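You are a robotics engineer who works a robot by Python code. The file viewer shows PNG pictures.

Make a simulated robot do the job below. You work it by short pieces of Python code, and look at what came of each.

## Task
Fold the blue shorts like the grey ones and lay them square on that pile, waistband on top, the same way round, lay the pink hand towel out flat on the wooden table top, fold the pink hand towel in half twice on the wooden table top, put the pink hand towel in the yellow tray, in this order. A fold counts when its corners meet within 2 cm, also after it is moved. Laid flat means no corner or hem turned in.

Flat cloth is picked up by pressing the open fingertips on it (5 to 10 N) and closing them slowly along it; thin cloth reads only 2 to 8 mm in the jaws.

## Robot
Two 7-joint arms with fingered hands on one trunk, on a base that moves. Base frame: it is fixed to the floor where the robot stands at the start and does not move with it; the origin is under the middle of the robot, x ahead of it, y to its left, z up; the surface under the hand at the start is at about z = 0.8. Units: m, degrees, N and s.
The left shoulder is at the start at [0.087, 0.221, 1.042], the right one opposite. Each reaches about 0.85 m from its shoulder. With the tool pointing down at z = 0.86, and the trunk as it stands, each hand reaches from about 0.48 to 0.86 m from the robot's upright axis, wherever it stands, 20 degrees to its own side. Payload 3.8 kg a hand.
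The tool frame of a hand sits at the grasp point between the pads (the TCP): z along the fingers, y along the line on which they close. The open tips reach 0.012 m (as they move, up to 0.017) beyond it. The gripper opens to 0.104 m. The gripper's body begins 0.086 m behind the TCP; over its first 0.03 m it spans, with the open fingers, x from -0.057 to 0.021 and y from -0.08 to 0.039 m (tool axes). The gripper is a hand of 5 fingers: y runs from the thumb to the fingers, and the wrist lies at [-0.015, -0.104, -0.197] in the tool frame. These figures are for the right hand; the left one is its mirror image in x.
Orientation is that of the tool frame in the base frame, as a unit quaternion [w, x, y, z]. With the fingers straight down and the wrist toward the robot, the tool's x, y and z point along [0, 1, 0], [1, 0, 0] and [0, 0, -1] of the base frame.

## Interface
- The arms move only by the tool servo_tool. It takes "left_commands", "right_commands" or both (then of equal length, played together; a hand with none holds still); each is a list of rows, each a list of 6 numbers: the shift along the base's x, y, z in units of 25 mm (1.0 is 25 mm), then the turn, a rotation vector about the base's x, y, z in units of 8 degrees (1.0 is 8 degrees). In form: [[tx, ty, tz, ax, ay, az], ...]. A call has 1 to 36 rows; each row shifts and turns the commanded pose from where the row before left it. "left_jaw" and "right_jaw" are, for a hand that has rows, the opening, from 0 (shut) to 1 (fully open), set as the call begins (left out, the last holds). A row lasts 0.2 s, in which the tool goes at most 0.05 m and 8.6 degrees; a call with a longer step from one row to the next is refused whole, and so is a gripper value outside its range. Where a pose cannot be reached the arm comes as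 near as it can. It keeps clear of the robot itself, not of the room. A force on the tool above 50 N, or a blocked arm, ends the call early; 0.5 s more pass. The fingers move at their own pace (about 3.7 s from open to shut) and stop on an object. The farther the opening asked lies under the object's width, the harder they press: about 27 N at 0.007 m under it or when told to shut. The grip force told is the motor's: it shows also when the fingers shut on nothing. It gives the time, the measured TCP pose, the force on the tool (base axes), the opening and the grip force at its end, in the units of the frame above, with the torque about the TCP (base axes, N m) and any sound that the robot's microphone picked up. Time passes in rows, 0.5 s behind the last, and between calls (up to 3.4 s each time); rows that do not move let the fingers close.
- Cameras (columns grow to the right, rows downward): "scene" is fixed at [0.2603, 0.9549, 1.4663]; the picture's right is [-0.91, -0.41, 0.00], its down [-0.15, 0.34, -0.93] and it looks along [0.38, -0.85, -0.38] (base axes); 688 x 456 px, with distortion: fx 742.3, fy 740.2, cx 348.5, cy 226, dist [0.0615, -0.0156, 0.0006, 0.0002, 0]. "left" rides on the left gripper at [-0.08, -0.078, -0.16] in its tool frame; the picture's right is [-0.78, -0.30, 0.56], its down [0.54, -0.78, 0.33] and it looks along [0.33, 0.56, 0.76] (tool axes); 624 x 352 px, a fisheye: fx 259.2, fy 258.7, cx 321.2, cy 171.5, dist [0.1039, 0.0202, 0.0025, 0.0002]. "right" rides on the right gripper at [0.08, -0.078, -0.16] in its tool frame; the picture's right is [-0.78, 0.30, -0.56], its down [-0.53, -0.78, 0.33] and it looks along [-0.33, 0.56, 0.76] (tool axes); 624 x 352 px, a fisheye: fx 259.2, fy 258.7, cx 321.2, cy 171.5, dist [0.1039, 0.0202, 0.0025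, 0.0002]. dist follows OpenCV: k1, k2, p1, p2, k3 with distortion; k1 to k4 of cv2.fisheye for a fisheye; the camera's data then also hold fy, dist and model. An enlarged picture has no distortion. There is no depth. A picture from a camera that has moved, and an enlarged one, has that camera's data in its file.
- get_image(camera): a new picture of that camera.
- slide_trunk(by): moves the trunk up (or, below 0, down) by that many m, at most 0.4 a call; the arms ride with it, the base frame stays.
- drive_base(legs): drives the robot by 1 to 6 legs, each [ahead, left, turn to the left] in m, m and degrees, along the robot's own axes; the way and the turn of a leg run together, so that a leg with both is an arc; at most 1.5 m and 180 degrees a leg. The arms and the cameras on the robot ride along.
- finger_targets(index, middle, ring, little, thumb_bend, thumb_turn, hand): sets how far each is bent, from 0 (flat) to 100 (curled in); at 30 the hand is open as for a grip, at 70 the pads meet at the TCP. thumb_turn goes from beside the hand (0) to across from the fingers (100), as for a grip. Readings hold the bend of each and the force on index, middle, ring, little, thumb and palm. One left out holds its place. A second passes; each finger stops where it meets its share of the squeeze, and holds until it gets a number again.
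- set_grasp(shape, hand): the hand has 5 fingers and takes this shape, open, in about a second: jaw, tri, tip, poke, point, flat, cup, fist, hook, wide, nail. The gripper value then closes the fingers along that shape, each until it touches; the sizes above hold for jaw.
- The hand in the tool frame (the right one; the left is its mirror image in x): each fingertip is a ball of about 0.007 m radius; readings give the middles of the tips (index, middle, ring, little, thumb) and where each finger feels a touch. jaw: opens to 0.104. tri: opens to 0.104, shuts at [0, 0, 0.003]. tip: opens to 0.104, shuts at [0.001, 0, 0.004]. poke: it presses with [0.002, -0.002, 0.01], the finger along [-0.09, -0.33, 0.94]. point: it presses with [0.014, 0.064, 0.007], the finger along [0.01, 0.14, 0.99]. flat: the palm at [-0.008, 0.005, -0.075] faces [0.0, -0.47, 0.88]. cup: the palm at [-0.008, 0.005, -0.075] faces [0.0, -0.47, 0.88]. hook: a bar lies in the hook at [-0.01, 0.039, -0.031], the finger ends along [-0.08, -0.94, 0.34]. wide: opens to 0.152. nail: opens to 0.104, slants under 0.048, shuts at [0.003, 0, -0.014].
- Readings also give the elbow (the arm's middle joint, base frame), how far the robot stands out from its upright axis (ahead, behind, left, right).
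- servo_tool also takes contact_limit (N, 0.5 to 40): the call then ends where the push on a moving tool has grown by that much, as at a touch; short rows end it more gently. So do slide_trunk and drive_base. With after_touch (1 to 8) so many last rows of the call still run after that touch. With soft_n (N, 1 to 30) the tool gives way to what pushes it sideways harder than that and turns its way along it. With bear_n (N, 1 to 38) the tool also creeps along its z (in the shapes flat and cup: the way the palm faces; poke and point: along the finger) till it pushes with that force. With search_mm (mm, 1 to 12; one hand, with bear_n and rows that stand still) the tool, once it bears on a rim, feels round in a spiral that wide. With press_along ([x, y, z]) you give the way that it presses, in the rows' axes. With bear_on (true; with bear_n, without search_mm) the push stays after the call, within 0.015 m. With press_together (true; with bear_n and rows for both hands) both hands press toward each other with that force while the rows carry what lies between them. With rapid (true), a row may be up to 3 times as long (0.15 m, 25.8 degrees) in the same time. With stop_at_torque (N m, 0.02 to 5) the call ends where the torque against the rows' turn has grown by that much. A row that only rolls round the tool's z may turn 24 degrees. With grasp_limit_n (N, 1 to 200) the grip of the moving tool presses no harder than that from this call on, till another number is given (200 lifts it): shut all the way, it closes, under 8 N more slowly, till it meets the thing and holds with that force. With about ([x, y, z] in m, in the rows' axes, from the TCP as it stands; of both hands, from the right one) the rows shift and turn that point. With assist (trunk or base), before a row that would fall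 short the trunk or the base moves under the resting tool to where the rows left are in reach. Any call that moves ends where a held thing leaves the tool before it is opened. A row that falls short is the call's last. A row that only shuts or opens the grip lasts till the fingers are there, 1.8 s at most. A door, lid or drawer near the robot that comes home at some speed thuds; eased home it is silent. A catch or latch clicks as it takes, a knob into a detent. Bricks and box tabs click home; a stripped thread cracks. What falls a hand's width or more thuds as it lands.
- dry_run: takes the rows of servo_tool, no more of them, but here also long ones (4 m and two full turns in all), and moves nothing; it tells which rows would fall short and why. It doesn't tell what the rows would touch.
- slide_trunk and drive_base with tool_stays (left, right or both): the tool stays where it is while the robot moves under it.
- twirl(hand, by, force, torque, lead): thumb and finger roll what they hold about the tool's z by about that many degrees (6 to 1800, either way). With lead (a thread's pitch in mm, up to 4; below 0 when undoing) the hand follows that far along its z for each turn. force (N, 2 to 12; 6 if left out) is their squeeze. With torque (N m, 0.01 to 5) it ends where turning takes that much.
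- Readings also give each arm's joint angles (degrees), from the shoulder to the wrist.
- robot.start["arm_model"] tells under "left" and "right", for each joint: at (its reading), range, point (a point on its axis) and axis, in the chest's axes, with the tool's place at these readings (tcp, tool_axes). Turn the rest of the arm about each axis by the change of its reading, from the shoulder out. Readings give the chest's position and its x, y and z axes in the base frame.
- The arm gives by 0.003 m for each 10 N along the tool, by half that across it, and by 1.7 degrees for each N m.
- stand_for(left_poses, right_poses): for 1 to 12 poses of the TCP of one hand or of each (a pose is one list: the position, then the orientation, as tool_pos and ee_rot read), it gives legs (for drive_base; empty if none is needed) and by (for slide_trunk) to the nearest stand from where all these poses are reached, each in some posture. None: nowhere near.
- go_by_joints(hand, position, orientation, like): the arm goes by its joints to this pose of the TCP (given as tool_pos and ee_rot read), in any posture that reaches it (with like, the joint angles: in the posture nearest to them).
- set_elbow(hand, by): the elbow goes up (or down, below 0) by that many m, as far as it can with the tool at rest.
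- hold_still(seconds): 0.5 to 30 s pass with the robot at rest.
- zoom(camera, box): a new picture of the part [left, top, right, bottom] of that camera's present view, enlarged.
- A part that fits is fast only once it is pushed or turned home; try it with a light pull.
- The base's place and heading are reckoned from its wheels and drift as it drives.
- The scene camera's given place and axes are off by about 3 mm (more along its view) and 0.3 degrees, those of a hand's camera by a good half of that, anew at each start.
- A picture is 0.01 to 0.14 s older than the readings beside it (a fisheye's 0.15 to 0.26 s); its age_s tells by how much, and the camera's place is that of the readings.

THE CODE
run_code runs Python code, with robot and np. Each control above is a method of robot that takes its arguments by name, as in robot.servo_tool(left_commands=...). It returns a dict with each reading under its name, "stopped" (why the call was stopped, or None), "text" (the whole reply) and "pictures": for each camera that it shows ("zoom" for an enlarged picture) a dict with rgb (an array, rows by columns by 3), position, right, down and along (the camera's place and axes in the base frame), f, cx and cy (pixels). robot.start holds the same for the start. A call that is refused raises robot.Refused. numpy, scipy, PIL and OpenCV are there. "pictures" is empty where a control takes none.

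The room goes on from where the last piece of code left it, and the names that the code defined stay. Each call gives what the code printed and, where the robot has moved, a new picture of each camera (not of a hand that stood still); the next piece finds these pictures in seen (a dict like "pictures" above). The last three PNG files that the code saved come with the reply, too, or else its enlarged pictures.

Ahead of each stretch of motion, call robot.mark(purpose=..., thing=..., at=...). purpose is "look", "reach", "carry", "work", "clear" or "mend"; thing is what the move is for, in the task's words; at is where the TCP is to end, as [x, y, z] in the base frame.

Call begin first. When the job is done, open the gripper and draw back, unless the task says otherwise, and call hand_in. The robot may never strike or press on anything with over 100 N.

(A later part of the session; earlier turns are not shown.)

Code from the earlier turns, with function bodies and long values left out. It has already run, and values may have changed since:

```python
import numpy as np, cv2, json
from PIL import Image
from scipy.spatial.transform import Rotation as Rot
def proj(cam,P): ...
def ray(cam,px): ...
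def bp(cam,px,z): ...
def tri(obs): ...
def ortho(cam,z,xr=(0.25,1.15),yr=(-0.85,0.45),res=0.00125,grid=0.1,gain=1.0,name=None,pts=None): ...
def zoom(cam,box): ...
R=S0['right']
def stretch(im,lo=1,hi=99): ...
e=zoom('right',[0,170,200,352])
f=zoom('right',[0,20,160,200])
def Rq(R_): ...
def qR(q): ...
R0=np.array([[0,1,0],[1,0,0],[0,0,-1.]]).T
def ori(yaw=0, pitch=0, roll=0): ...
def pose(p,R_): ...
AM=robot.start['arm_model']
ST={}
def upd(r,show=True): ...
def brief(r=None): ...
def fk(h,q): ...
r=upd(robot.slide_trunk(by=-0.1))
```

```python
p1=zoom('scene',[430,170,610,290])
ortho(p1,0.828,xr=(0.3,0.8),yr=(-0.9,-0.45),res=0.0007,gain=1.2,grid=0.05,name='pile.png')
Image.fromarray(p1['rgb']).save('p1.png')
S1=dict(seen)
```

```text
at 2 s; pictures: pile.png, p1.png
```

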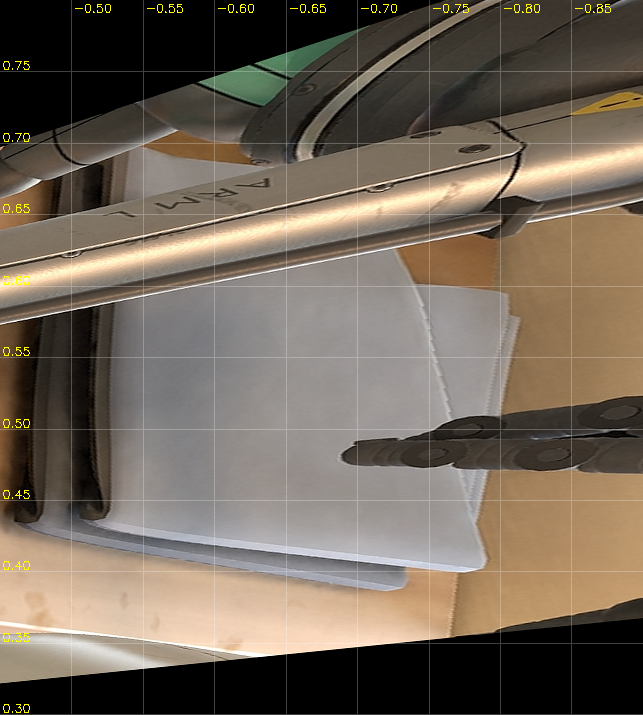

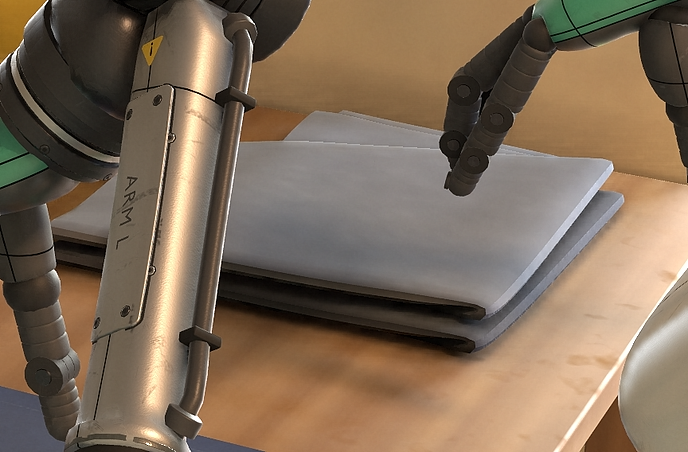

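```python
def multi(camname,boxes):
    return [zoom(camname,b) for b in boxes]
def ortho_multi(cams,z,xr,yr,res,grid=0.05,gain=1.0,name=None,pts=None):
    out=None
    for c in cams:
        im=ortho(c,z,xr,yr,res,grid=0,gain=gain)
        xs=np.arange(xr[1],xr[0],-res); ys=np.arange(yr[1],yr[0],-res)
        X,Y=np.meshgrid(xs,ys,indexing='ij')
        uv=proj(c,np.stack([X,Y,np.full_like(X,z)],-1)); H,W=c['rgb'].shape[:2]
        m=(uv[...,0]>2)&(uv[...,0]<W-3)&(uv[...,1]>2)&(uv[...,1]<H-3)
        if out is None: out=np.zeros_like(im)
        out[m]=im[m]
    im=out
    if grid:
        ov=im.copy()
        gx=np.arange(np.ceil(xr[0]/grid-1e-6)*grid,xr[1],grid); gy=np.arange(np.ceil(yr[0]/grid-1e-6)*grid,yr[1],grid)
        for x in gx: r=int(round((xr[1]-x)/res)); cv2.line(ov,(0,r),(im.shape[1],r),(255,255,255),1)
        for y in gy: c=int(round((yr[1]-y)/res)); cv2.line(ov,(c,0),(c,im.shape[0]),(255,255,255),1)
        im=cv2.addWeighted(ov,0.2,im,0.8,0)
        for x in gx: r=int(round((xr[1]-x)/res)); cv2.putText(im,'%.2f'%x,(2,r-2),0,0.35,(255,255,0),1)
        for y in gy: c=int(round((yr[1]-y)/res)); cv2.putText(im,'%.2f'%y,(c+2,12),0,0.35,(255,255,0),1)
    if pts is not None:
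        for p in pts: cv2.circle(im,(int(round((yr[1]-p[1])/res)),int(round((xr[1]-p[0])/res))),4,(255,0,0),1)
    if name: Image.fromarray(im).save(name)
    return im
def topview(camname,z,xr,yr,res=0.001,name=None,gain=1.3,grid=0.05,pts=None,tile=210):
    """sharp top view of a region, made of enlarged tiles of the camera's present view"""
    full=robot.get_image(camera=camname)['pictures'][camname]
    H,W=full['rgb'].shape[:2]
    X,Y=np.meshgrid(np.linspace(*xr,40),np.linspace(*yr,40))
    uv=proj(full,np.stack([X,Y,np.full_like(X,z)],-1)).reshape(-1,2)
    uv=uv[(uv[:,0]>0)&(uv[:,0]<W)&(uv[:,1]>0)&(uv[:,1]<H)]
    cams=[full]
    if len(uv):
        u0,v0=np.maximum(uv.min(0)-5,0); u1,v1=np.minimum(uv.max(0)+5,[W,H])
        nu=int(np.ceil((u1-u0)/tile)); nv=int(np.ceil((v1-v0)/tile))
        for i in range(nu):
            for j in range(nv):
                bx=[u0+(u1-u0)*i/nu-4,v0+(v1-v0)*j/nv-4,u0+(u1-u0)*(i+1)/nu+4,v0+(v1-v0)*(j+1)/nv+4]
                bx=np.clip(bx,0,[W,H,W,H])
                if np.any((uv[:,0]>bx[0])&(uv[:,0]<bx[2])&(uv[:,1]>bx[1])&(uv[:,1]<bx[3])):
                    try: cams.append(zoom(camname,bx))
                    except Exception as ex: print('zoom',ex)
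    ortho_multi(cams,z,xr,yr,res,grid,gain,name,pts)
    return cams
cl=topview('left',0.803,(0.38,1.13),(-0.5,0.2),0.0008,'tl.png')
cr=topview('right',0.803,(0.38,1.13),(-0.5,0.2),0.0008,'tr.png')
cs=topview('scene',0.803,(0.38,1.13),(-0.5,0.2),0.0008,'ts.png')
```

```text
at 2 s; pictures: tl.png, tr.png, ts.png
```

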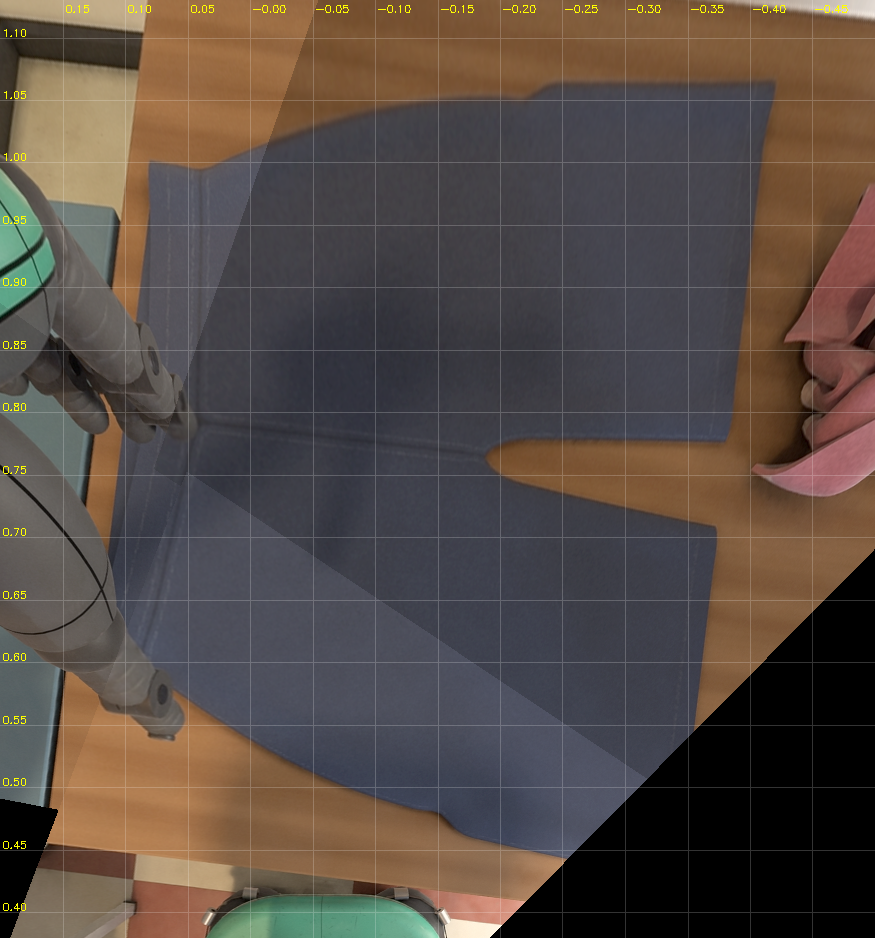

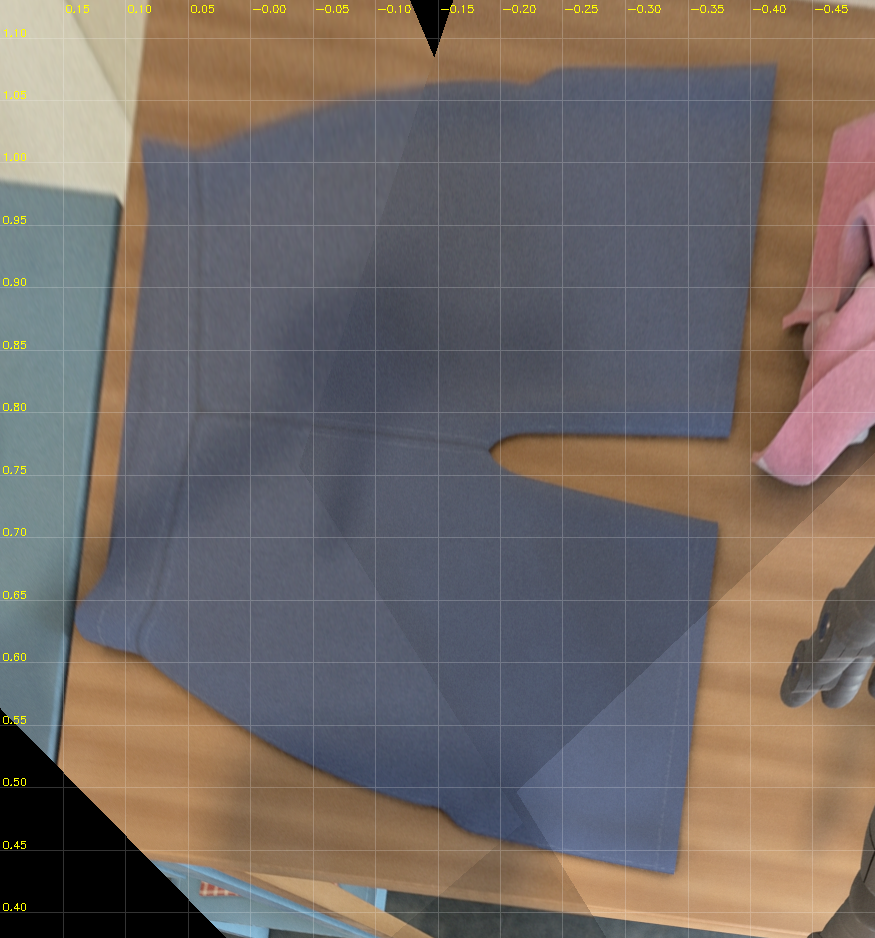

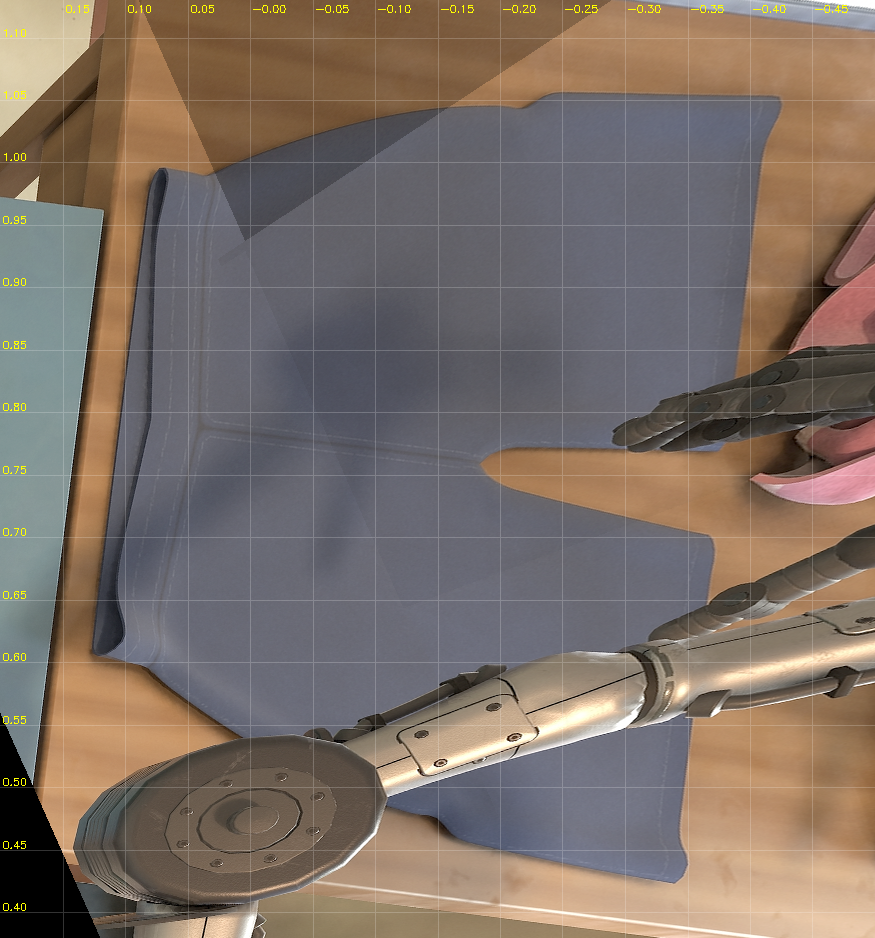

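```python
from scipy.optimize import least_squares
def chest_local():
    x,y,h=ST['robot x, y, heading']; Rb=Rot.from_euler('z',h,degrees=True).as_matrix()
    C=np.array(ST['chest axes']).T; p=np.array(ST['chest position'])
    return Rb.T@(p-[x,y,0]), Rb.T@C
CH_low=chest_local()
CH_mid=(np.array([0.0472,0.002,1.0521]),np.array(robot.start['chest axes']).T)
def chest_at(base,CH):
    Rb=Rot.from_euler('z',base[2],degrees=True).as_matrix()
    return Rb@CH[0]+[base[0],base[1],0], Rb@CH[1]
def ik(h,p,Rt,base,CH,q0=None,n=4,margin=3):
    cp,cR=chest_at(base,CH); pl=cR.T@(np.array(p)-cp); Rl=cR.T@Rt
    lo=np.array([a for a,b in AM[h]['range']])+margin; hi=np.array([b for a,b in AM[h]['range']])-margin
    best=None; rng=np.random.default_rng(0)
    for i in range(n):
        qq=np.clip(q0 if (q0 is not None and i==0) else (lo+(hi-lo)*rng.random(7)),lo+1e-3,hi-1e-3)
        def f(q):
            t,Rm,_=fk(h,q); return np.r_[t-pl,0.2*Rot.from_matrix(Rl.T@Rm).as_rotvec(),1e-6*(q-qq)]
        s=least_squares(f,qq,bounds=(lo,hi),x_scale=50,max_nfev=60)
        e=np.linalg.norm(s.fun[:6])
        if best is None or e<best[0]: best=(e,s.x)
        if e<1e-3: break
    el=cR@fk(h,best[1])[2][3]+cp
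    return best[0],best[1],el
print(CH_low)
for h,y in(('left',0.24),('right',-0.24)):
  for CH,nm in((CH_low,'low'),(CH_mid,'mid')):
    for pitch in(0,30):
        ok=[x for x in np.arange(0.3,1.0,0.03) if ik(h,[x,y,0.812],ori(0,pitch),(0,0,0),CH,ST[h+'_joint angles'],n=2)[0]<2e-3]
        print(h,nm,pitch,np.round(ok,2))
```

```text
(array([0.09800352, 0.00192895, 0.9316    ]), array([[ 8.94498638e-01,  1.84532821e-03,  4.47199319e-01],
       [-1.56119622e-03,  9.99998302e-01, -7.80510845e-04],
       [-4.47200000e-01,  0.00000000e+00,  8.94500000e-01]]))
left low 0 [0.51 0.54 0.57 0.6  0.63 0.66 0.69 0.72 0.75 0.78 0.81 0.84]
left low 30 [0.6  0.63 0.66 0.69 0.72 0.75 0.78 0.81 0.84 0.87 0.9  0.93]
left mid 0 [0.45 0.48 0.51 0.54 0.57 0.6  0.63 0.66 0.69 0.72 0.75 0.78 0.81]
left mid 30 [0.54 0.57 0.6  0.63 0.66 0.69 0.72 0.75 0.78 0.81 0.84 0.87]
right low 0 [0.48 0.51 0.54 0.57 0.6  0.63 0.66 0.69 0.72 0.75 0.78 0.81 0.84]
right low 30 [0.6  0.63 0.66 0.69 0.72 0.75 0.78 0.81 0.84 0.87 0.9  0.93]
right mid 0 [0.45 0.48 0.51 0.54 0.57 0.6  0.63 0.66 0.69 0.72 0.75 0.78 0.81]
right mid 30 [0.51 0.54 0.57 0.6  0.63 0.66 0.69 0.72 0.75 0.78 0.81 0.84 0.87]
at 2 s; pictures: none, as the robot has not moved
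```

```python
th=np.radians(-7.1); U=np.array([np.cos(th),np.sin(th),0]); V=np.array([-np.sin(th),np.cos(th),0]); Zv=np.array([0,0,1.])
O=np.array([0.801,0.101,0])   # waist centre
def sh(u,s,z): return O+U*u-V*s+Zv*z
for n,p in dict(wf=(0.997,0.08),wn=(0.608,0.125),cr=(0.765,-0.188),fo=(1.058,-0.417),fi=(0.775,-0.381),ni=(0.706,-0.372),no=(0.428,-0.340)).items():
    d=np.r_[p,0]-O; print(n,round(d@U,3),round(-d@V,3))
pl=sh(0.185,0.03,0.812); pr=sh(0.305,0.435,0.812); print(pl,pr)
for hd in(-7,0,6,12):
  for by in(-0.22,-0.17):
    for bx in np.arange(0.12,0.3,0.015):
        e1=ik('left',pl,ori(-7),(bx,by,hd),CH_low,ST['left_joint angles'],n=2); e2=ik('right',pr,ori(-7),(bx,by,hd),CH_low,ST['right_joint angles'],n=2)
        if e1[0]<1e-3 and e2[0]<1e-3:
            print(hd,by,round(bx,3),'u',round(bx*U[0]+by*U[1],3),e1[1].round(),e2[1].round()); break
```

```text
wf 0.197 -0.003
wn -0.194 0.0
cr -0.0 0.291
fo 0.319 0.482
fi 0.034 0.482
ni -0.036 0.481
no -0.316 0.484
[0.98087336 0.04836377 0.812     ] [ 1.0498946  -0.36836284  0.812     ]
-7 -0.22 0.24 u 0.265 [ 88.  50. -30.  85.  54. -88.  15.] [120.   1. -72.  32.  58. -71.  31.]
-7 -0.17 0.225 u 0.244 [ 94.  45. -39.  83.  53. -86.  21.] [120.  -4. -47.  16.  39. -68.  17.]
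0 -0.22 0.21 u 0.236 [100.  34. -41.  68.  51. -83.  11.] [115.   7. -52.  32.  40. -74.  26.]
0 -0.17 0.195 u 0.215 [102.  26. -41.  63.  46. -83.  13.] [121.   2. -41.  11.  34. -66.  13.]
6 -0.22 0.18 u 0.206 [111.  17. -47.  42.  51. -75.   3.] [122.  13. -73.  24.  61. -68.  24.]
6 -0.17 0.18 u 0.2 [110.  13. -47.  44.  48. -76.   8.] [119.  18. -63.  27.  53. -69.  20.]
12 -0.22 0.18 u 0.206 [122.  -3. -53.  11.  60. -65.  -8.] [116.  29. -63.  44.  52. -75.  30.]
12 -0.17 0.18 u 0.2 [120.  -5. -52.  17.  55. -67.  -0.] [115.  34. -62.  44.  54. -74.  25.]
at 2 s; pictures: none, as the robot has not moved
```

```python
def drive_to(x,y,hd,**kw):
    # one leg: the way and the turn run together (arc), so solve for the twist
    bx,by,bh=ST['robot x, y, heading']; a=np.radians(bh)
    d=np.array([[np.cos(a),np.sin(a)],[-np.sin(a),np.cos(a)]])@np.array([x-bx,y-by]); w=np.radians(hd-bh)
    if abs(w)>1e-4:
        A=np.array([[np.sin(w),-(1-np.cos(w))],[1-np.cos(w),np.sin(w)]])/w; d=np.linalg.solve(A,d)
    return upd(robot.drive_base(legs=[[float(d[0]),float(d[1]),float(hd-bh)]],**kw))
robot.mark(purpose='reach',thing='blue shorts',at=[0.98,0.05,0.812])
r=drive_to(0.195,-0.18,4)
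print(ST['stands out'],ST['left_elbow'],ST['right_elbow'])
```

```text
STOPPED: stopped in leg 1: the robot was blocked (the scanner: something stands in the base's way); the commanded pose is now the measured one
extra {'stops so far': 1, 'stopped in leg 1': "the robot was blocked (the scanner: something stands in the base's way); the commanded pose is now the measured one"}
left [ 0.7795 -0.1338  0.9712] F [-0.2, -0.1, -0.4] w 0.1038 g 0.0 q [122.0, 9.9, -51.6, 87.0, 53.4, -115.6, 58.0] ff [0.1, 0.0, 0.1, 0.0, 0.0, 0.0]
right [ 0.5878 -0.502   0.9683] F [0.0, -0.4, 0.4] w 0.1038 g 0.0 q [94.2, 121.5, -21.3, 127.5, 118.6, -83.5, 22.0] ff [0.0, 0.0, 0.0, 0.0, 0.1, 0.0]
base [0.183, -0.1641, 3.7] t 8.3
[0.67, 0.37, 0.35, 0.55] [0.5871, 0.1131, 0.959] [0.2259, -0.637, 0.9939]
at 8 s; pictures: scene, right, left
```

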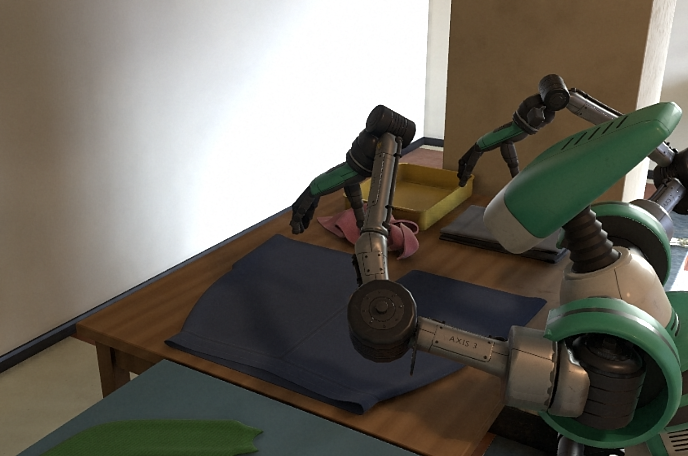

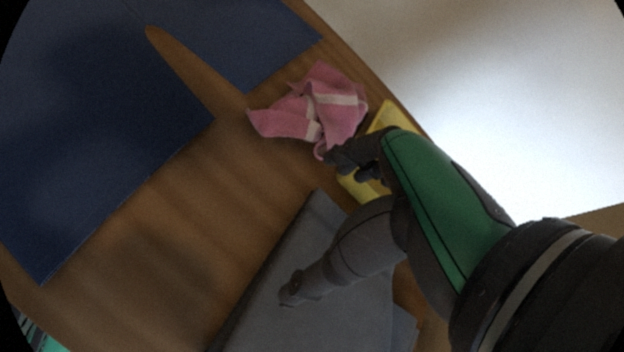

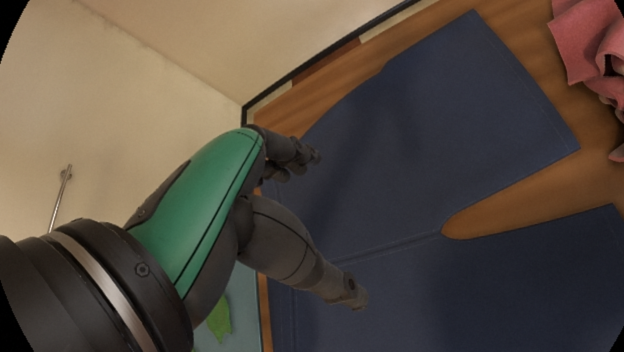

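```python
base=ST['robot x, y, heading']
for u in(0.30,0.29,0.28,0.27):
  for yaw in (-7,-20):
    pr=sh(u,0.435,0.812); e2=ik('right',pr,ori(yaw),base,CH_low,ST['right_joint angles'],n=3); print(u,yaw,round(e2[0],4),e2[1].round(),e2[2].round(3))
e1=ik('left',pl,ori(-7),base,CH_low,ST['left_joint angles'],n=2); print(e1)
cr=topview('right',0.825,(0.38,1.13),(-0.9,-0.2),0.0008,'tr.png')
cl=topview('left',0.803,(0.38,1.13),(-0.5,0.2),0.0008,'tl.png')
Image.fromarray(zoom('scene',[440,280,688,456])['rgb']).save('z.png')
```

```text
0.3 -7 0.0 [120.  16. -67.  27.  58. -68.  20.] [ 0.62  -0.412  0.943]
0.3 -20 0.0 [120.  12. -64.  22.  46. -72.  33.] [ 0.621 -0.389  0.946]
0.29 -7 0.0 [121.  22. -76.  37.  64. -69.  26.] [ 0.615 -0.439  0.942]
0.29 -20 0.0 [118.  18. -66.  34.  48. -75.  38.] [ 0.619 -0.418  0.935]
0.28 -7 0.0 [115.  24. -63.  44.  53. -74.  27.] [ 0.613 -0.451  0.922]
0.28 -20 0.0 [121.  22. -77.  42.  56. -75.  43.] [ 0.615 -0.441  0.941]
0.27 -7 0.0 [115.  27. -65.  50.  55. -75.  30.] [ 0.609 -0.466  0.92 ]
0.27 -20 0.0 [120.  25. -76.  48.  56. -77.  46.] [ 0.611 -0.455  0.938]
(np.float64(1.060338280222085e-06), array([106.94095696,  17.00177423, -44.63248112,  51.31250728,
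        46.27345639, -78.54939898,  10.64728697]), array([0.58245506, 0.15040452, 0.88718317]))
at 8 s; pictures: tr.png, tl.png, z.png
```

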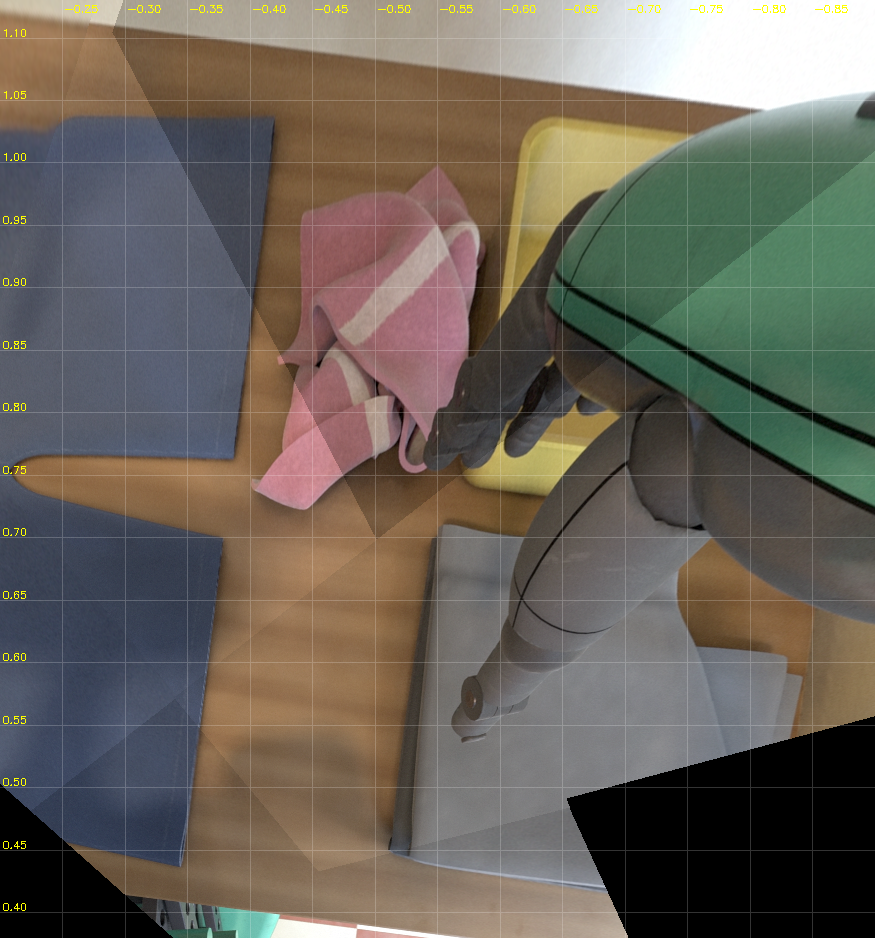

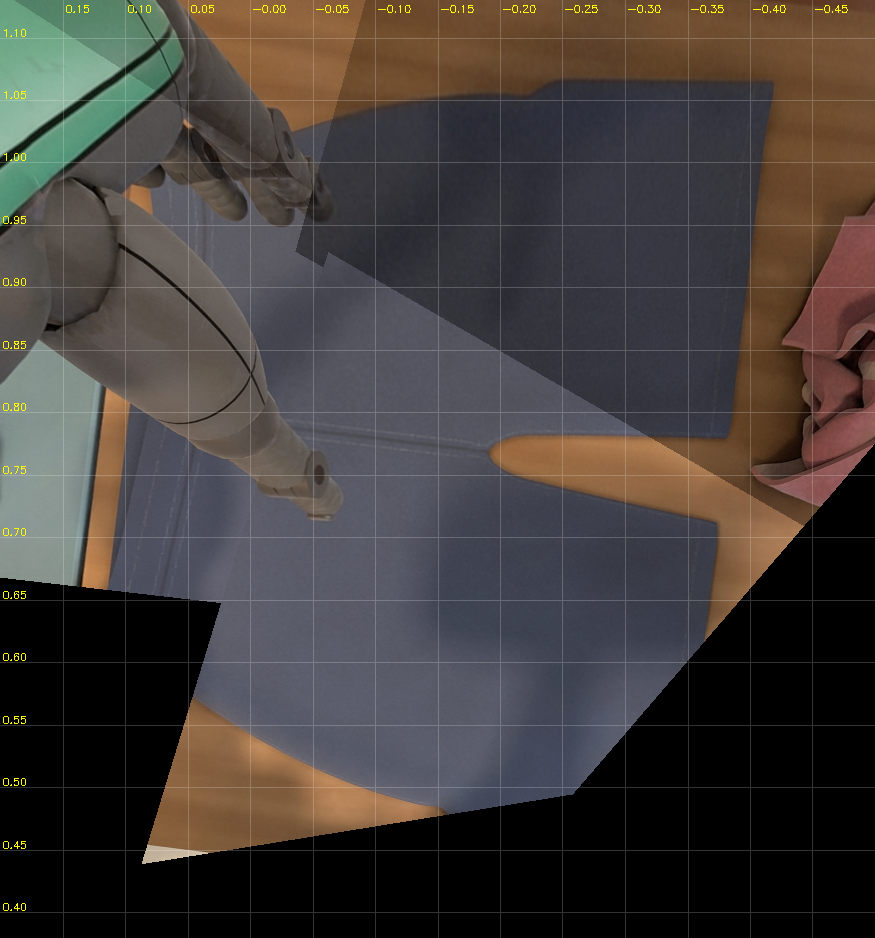

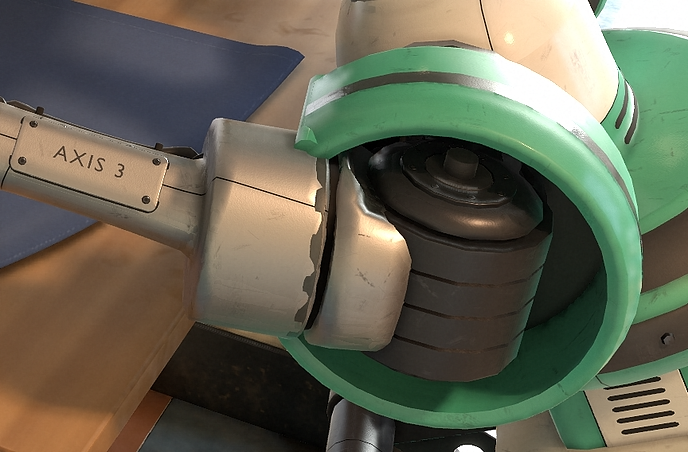

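```python
pa=zoom('scene',[432,215,512,268])
pb=zoom('right',[200,175,400,352])
pc=zoom('right',[340,255,440,352])
def gam(im,g): return (255*(im/255.)**(1/g)).astype(np.uint8)
Image.fromarray(gam(pa['rgb'],1.8)).save('a.png');Image.fromarray(gam(pb['rgb'],1.6)).save('b.png');Image.fromarray(gam(pc['rgb'],1.3)).save('c.png')
```

```text
at 8 s; pictures: a.png, b.png, c.png
```

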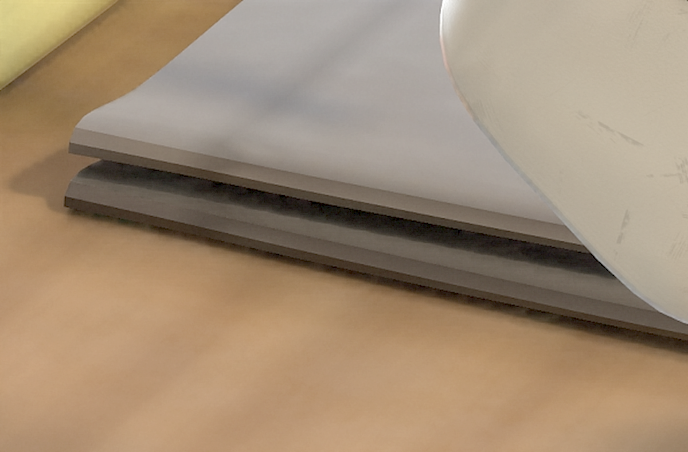

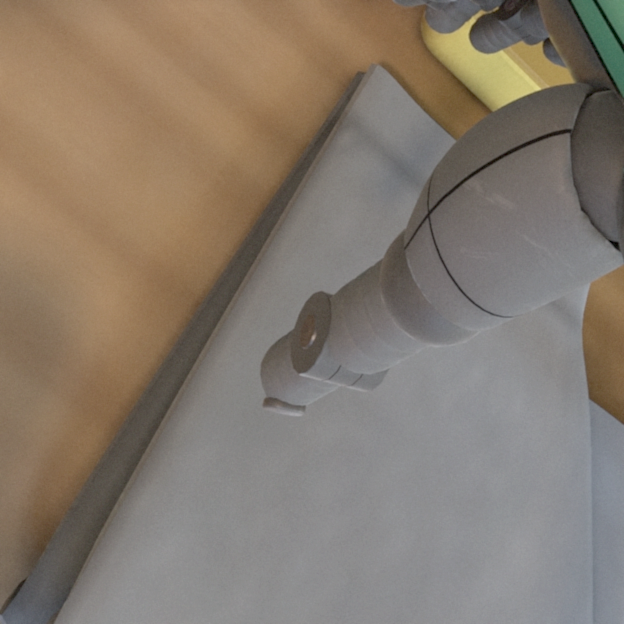

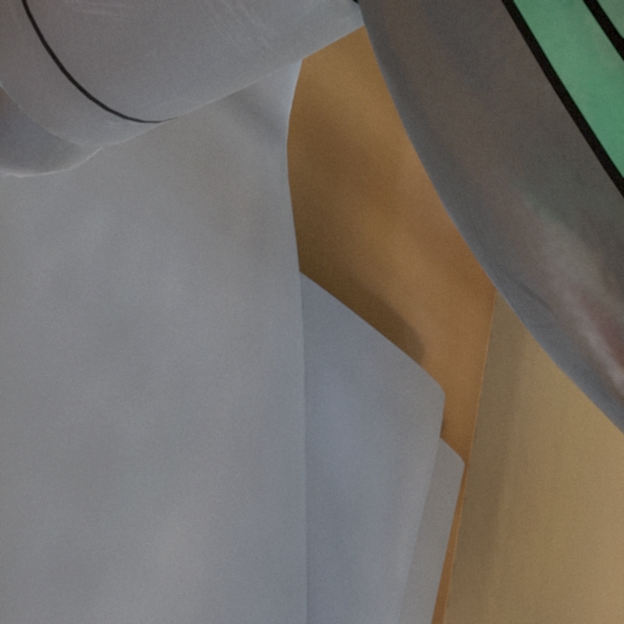

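```python
from scipy.interpolate import PchipInterpolator, CubicSpline
from scipy.spatial.transform import Slerp
def cur(h): return np.array(ST[h+'_tool_pos'],float), qR(ST[h+'_ee_rot'])
def rows_from(P,Rs):
    out=[]
    for i in range(1,len(P)):
        out.append(list(map(float,np.r_[(P[i]-P[i-1])/0.025,np.degrees(Rot.from_matrix(Rs[i]@Rs[i-1].T).as_rotvec())/8])))
    return out
def plan(paths,speed=0.03,rs=6,n=None,ts=None,ease=0.6,hold=0):
    # paths: hand -> list of (pos,R or None), all of the same length
    W={}
    for h,wp in paths.items():
        p,R_=cur(h); P=[p]; Rs=[R_]
        for a,b in wp:
            P.append(np.array(a,float) if a is not None else P[-1]); Rs.append(b if b is not None else Rs[-1])
        W[h]=(np.array(P),Rot.from_matrix(np.array(Rs)))
    m=len(next(iter(W.values()))[0])
    seg=np.array([max(max(np.linalg.norm(P[i+1]-P[i])/speed,np.degrees((Rr[i+1]*Rr[i].inv()).magnitude())/rs) for P,Rr in W.values()) for i in range(m-1)])+1e-3
    T=np.r_[0,np.cumsum(seg)] if ts is None else np.array(ts,float)
    if n is None: n=int(min(36-hold,max(2,np.ceil(seg.sum()*1.1+1))))
    x=np.linspace(0,1,n+1); s=(1-ease)*x+ease*(3*x*x-2*x**3); t=np.clip(s*T[-1],0,T[-1])
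    out={}
    for h,(P,Rr) in W.items():
        PP=PchipInterpolator(T,P)(t) if m>2 else P[0]+np.outer(t/T[-1],P[1]-P[0])
        RR=Slerp(T,Rr)(t).as_matrix()
        out[h+'_commands']=rows_from(PP,RR)+[[0.]*6]*hold
    return out
def dry(cmd):
    r=robot.dry_run(**cmd); print('DRY',r['text']); return r
def go(paths,jaw=None,check=True,speed=0.03,rs=6,n=None,ts=None,ease=0.6,hold=0,**kw):
    cmd=plan(paths,speed,rs,n,ts,ease,hold)
    if jaw:
        for h,v in jaw.items(): kw[h+'_jaw']=float(v)
    r=upd(robot.servo_tool(**cmd,**kw))
    for h,wp in paths.items():
        if wp[-1][0] is not None: print(h,'err',(cur(h)[0]-wp[-1][0]).round(4),'elbow',ST[h+'_elbow'])
    return r
pl=sh(0.182,0.03,0.85); pr=sh(0.303,0.452,0.85)
paths=dict(left=[(pl+[-0.03,-0.03,0.06],ori(-5)),(pl,ori(-7))],right=[(pr+[-0.08,-0.02,0.07],ori(-5)),(pr,ori(-7))])
cmd=plan(paths); print(len(cmd['left_commands'])); dry(cmd)
```

```text
20
DRY every row is in reach
left fingertips at the last pose, as now bent (base frame): [[1.034, 0.036, 0.848], [1.037, 0.053, 0.847], [1.04, 0.069, 0.851], [1.039, 0.085, 0.87], [0.919, 0.056, 0.849]]
right fingertips at the last pose, as now bent (base frame): [[1.104, -0.386, 0.848], [1.103, -0.403, 0.847], [1.101, -0.42, 0.851], [1.097, -0.434, 0.87], [0.987, -0.378, 0.848]]
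at 8 s; pictures: scene
```

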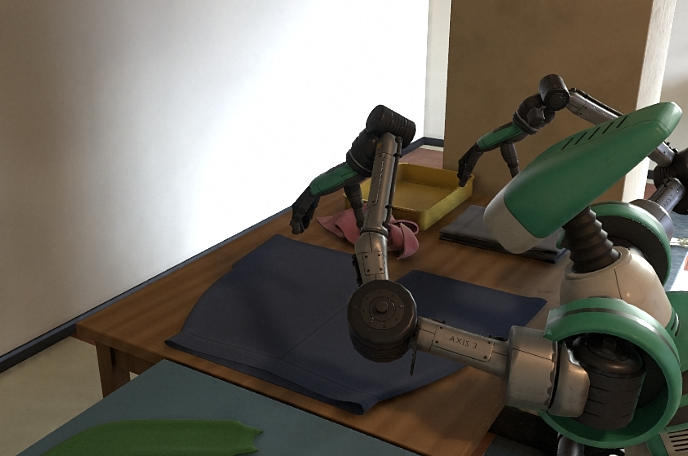

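```python
robot.mark(purpose='reach',thing='blue shorts',at=pr.tolist())
r=go(paths,jaw=dict(left=0.36,right=0.36))
print(ST['left_fingertips'],ST['right_fingertips'],ST['chest position'])
```

```text
extra {"left joints allow a turn about the tool's z of": [30.0, -60.0], "right joints allow a turn about the tool's z of": [0.0, 0.0], 'stops so far': 1}
left [0.9771 0.0488 0.8518] F [-0.2, -0.2, 0.1] w 0.0369 g 0.2 q [117.2, 19.6, -59.7, 48.4, 60.4, -76.8, 13.1] ff [0.0, 0.1, 0.0, 0.0, 0.0, 0.0]
right [ 1.0459 -0.3843  0.8494] F [0.1, -0.1, 0.2] w 0.036 g 0.0 q [125.1, 9.6, -52.1, 11.4, 45.8, -68.9, 10.7] ff [0.1, 0.0, 0.0, 0.0, 0.0, 0.0]
base [0.183, -0.1641, 3.7] t 14.3
left err [-0.0008  0.0001  0.0018] elbow [0.5789, 0.1589, 0.9331]
right err [ 0.0001  0.0007 -0.0006] elbow [0.617, -0.381, 0.976]
[[-0.0059, 0.0267, 0.0037], [0.0112, 0.0261, 0.0046], [0.0268, 0.0264, -0.0002], [0.0425, 0.0292, -0.0114], [-0.0004, -0.0258, 0.0036]] [[0.0058, 0.0257, 0.0046], [-0.011, 0.0263, 0.0048], [-0.0271, 0.0261, 0.0002], [-0.0428, 0.0294, -0.0119], [0.0005, -0.0274, 0.0028]] [0.2803, -0.157, 0.932]
at 14 s; pictures: scene, right, left
```

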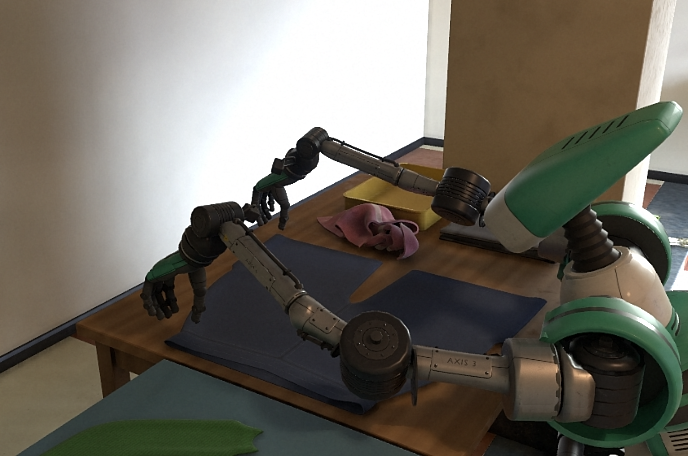

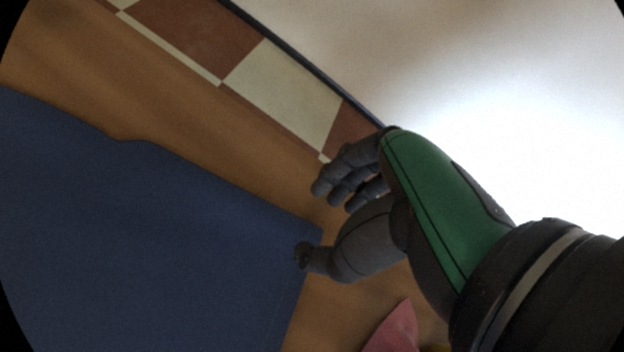

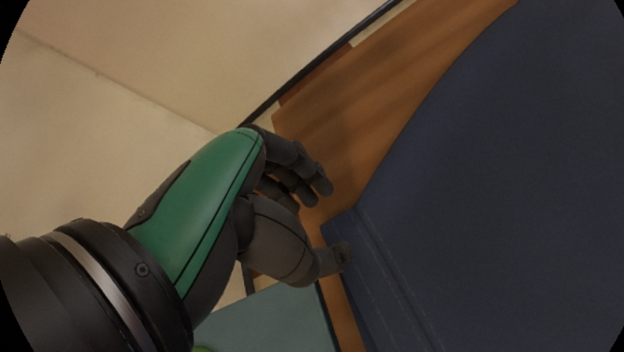

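```python
def tips(h):
    p,R_=cur(h); return p+np.array(ST[h+'_fingertips'])@R_.T
def local(h,z,half=0.08,res=0.0004,c=None,pts=None,gain=1.5):
    p=cur(h)[0] if c is None else c
    xr=(p[0]-half,p[0]+half); yr=(p[1]-half,p[1]+half)
    cams=topview(h,z,xr,yr,res,None,gain,0.02)
    return ortho_multi(cams,z,xr,yr,res,0.02,gain,None,list(tips(h))+(pts or [])),cams
i1,c1=local('left',0.805,res=0.0003); i2,c2=local('right',0.805,res=0.0003)
Image.fromarray(np.hstack([i1,i2])).save('loc.png')
zl=zoom('left',[270,150,410,290]); zr=zoom('right',[250,160,390,300])
Image.fromarray(gam(np.hstack([zl['rgb'],zr['rgb']]),1.6)).save('zz.png')
zs=zoom('scene',[130,180,330,380]); Image.fromarray(gam(zs['rgb'],1.3)).save('zs.png')
```

```text
at 14 s; pictures: loc.png, zz.png, zs.png
```

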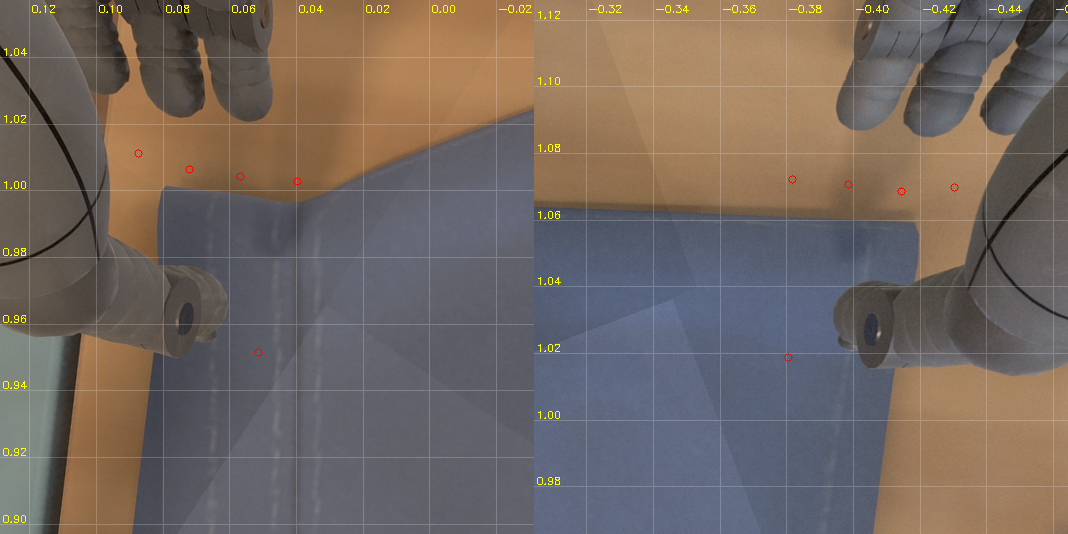

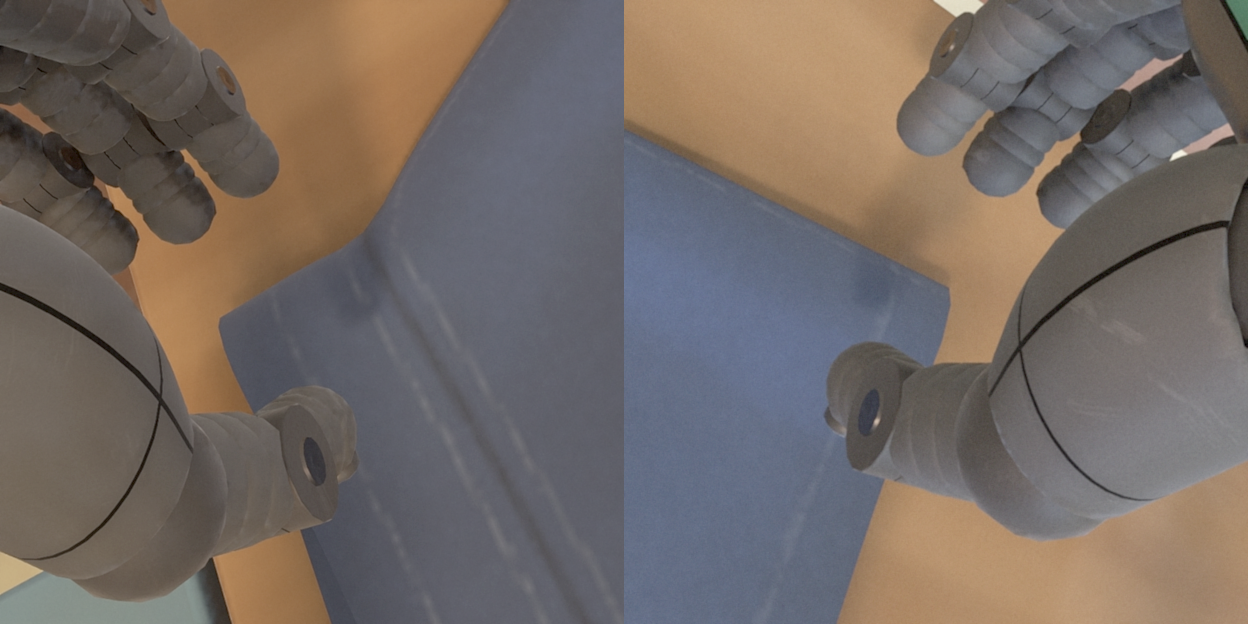

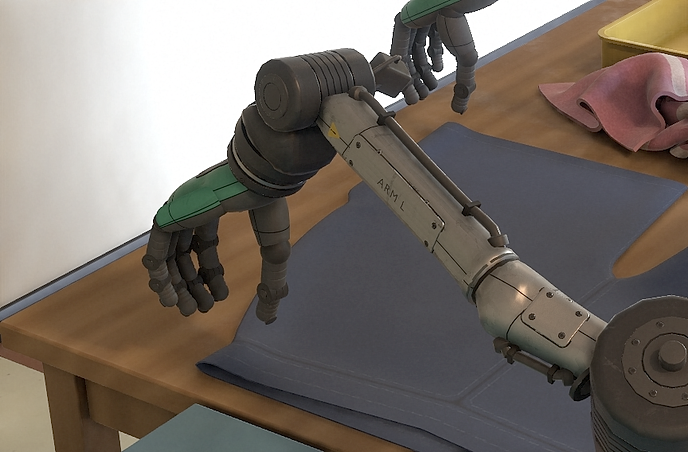

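```python
pl=cur('left')[0]+U*0.006; pl[2]=0.822
pr=cur('right')[0]+U*0.002; pr[2]=0.822
robot.mark(purpose='reach',thing='blue shorts',at=[pr[0],pr[1],0.812])
r=go(dict(left=[(pl,ori(-7))],right=[(pr,ori(-7))]),jaw=dict(left=0.31,right=0.31),n=4,contact_limit=5)
Z6=[0.]*6
def press(hands,n=6,f=6,**kw):
    return upd(robot.servo_tool(**{h+'_commands':[Z6]*n for h in hands},bear_n=f,**kw))
r=press(['left','right'],n=6,f=6)
print(tips('left').round(4),tips('right').round(4))
```

```text
extra {"left joints allow a turn about the tool's z of": [30.0, -60.0], "right joints allow a turn about the tool's z of": [10.0, -10.0], 'stops so far': 1}
left [0.9834 0.048  0.822 ] F [-0.5, 0.0, 0.2] w 0.0321 g 0.1 q [114.6, 19.6, -60.2, 48.4, 59.6, -74.0, 13.3] ff [0.0, 0.0, 0.0, 0.1, 0.0, 0.1]
right [ 1.0475 -0.385   0.8222] F [0.2, -0.1, 0.3] w 0.0327 g 0.0 q [119.8, 13.3, -50.7, 20.1, 44.2, -69.9, 13.9] ff [0.1, 0.0, 0.0, 0.0, 0.0, 0.0]
base [0.183, -0.1641, 3.7] t 16.5
left err [ 0.0003 -0.0001  0.    ] elbow [0.5801, 0.159, 0.9179]
right err [-0.0004 -0.0005  0.0002] elbow [0.621, -0.4012, 0.9491]
extra {'left_mean force': [-0.29, 0.07, 1.77], 'right_mean force': [-0.01, -0.13, 1.24], "left joints allow a turn about the tool's z of": [30.0, -60.0], "right joints allow a turn about the tool's z of": [10.0, -10.0], 'stops so far': 1}
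left [0.9823 0.0481 0.8123] F [-0.8, 0.1, 6.1] w 0.0321 g 0.0 q [113.3, 20.0, -60.2, 49.3, 59.3, -73.3, 13.7] ff [0.0, 0.0, 0.1, 0.1, 0.0, 0.1]
right [ 1.0458 -0.3846  0.8128] F [0.3, -0.4, 4.5] w 0.033 g 0.1 q [117.3, 15.1, -50.6, 24.4, 43.9, -70.3, 15.5] ff [0.1, 0.0, 0.0, 0.1, 0.1, 0.0]
base [0.183, -0.1641, 3.7] t 18.1
[[1.004  0.0387 0.8082]
 [1.0067 0.0559 0.8085]
 [1.0093 0.0726 0.812 ]
 [1.0132 0.0878 0.8243]
 [0.958  0.051  0.8086]] [[ 1.0698 -0.382   0.8094]
 [ 1.0667 -0.3983  0.8085]
 [ 1.0661 -0.4142  0.8128]
 [ 1.0662 -0.43    0.8246]
 [ 1.0231 -0.3815  0.8101]]
at 18 s; pictures: scene, right, left
```

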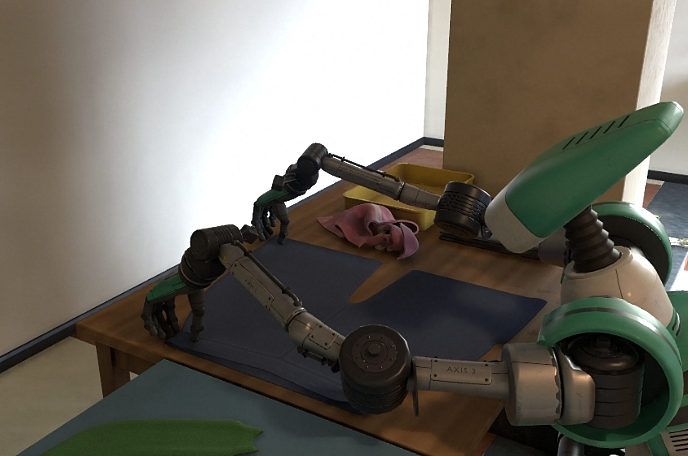

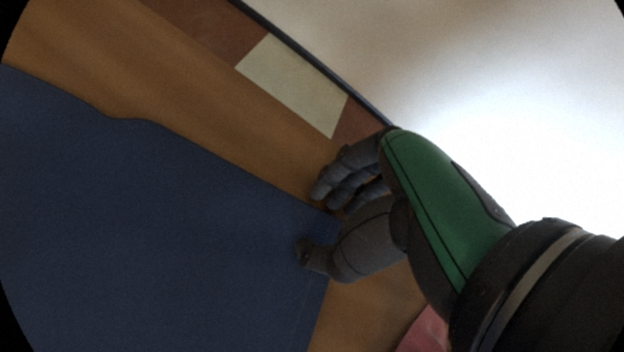

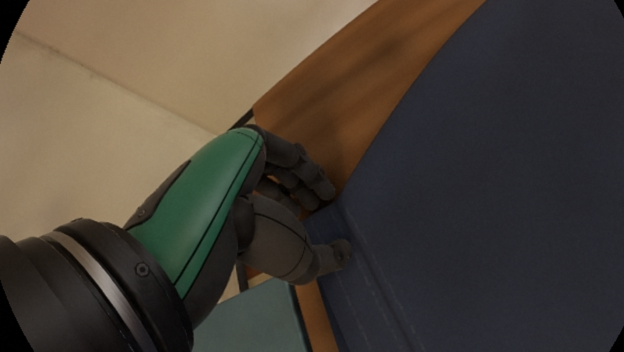

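```python
robot.mark(purpose='work',thing='blue shorts',at=cur('right')[0].tolist())
r=press(['left','right'],n=7,f=6,left_jaw=0.0,right_jaw=0.0)
def handzoom(name='zz.png',hands=('left','right'),g=1.6,s=70):
    ims=[]
    for h in hands:
        c=(335,225) if h=='left' else (315,225)
        ims.append(zoom(h,[c[0]-s,c[1]-s,c[0]+s,min(352,c[1]+s)])['rgb'])
    Image.fromarray(gam(np.hstack(ims),g)).save(name)
handzoom()
zs=zoom('scene',[130,180,330,380]); Image.fromarray(gam(zs['rgb'],1.3)).save('zs.png')
```

```text
extra {'left_mean force': [-0.85, -1.41, 6.09], 'right_mean force': [-0.75, 1.18, 5.91], "left joints allow a turn about the tool's z of": [30.0, -60.0], "right joints allow a turn about the tool's z of": [20.0, -10.0], 'stops so far': 1}
left [0.9819 0.0473 0.8131] F [-0.9, -1.4, 5.9] w 0.0 g 27.2 q [113.1, 20.3, -60.1, 50.0, 59.3, -73.2, 13.9] ff [0.0, 0.1, 0.0, 0.0, 0.1, 0.0]
right [ 1.0458 -0.3839  0.812 ] F [-0.8, 1.3, 5.8] w 0.0 g 27.2 q [117.0, 15.4, -50.6, 25.3, 43.8, -70.4, 15.9] ff [0.1, 0.0, 0.0, 0.1, 0.1, 0.0]
base [0.183, -0.1641, 3.7] t 21.6
at 22 s; pictures: scene, right, left, zz.png, zs.png
```

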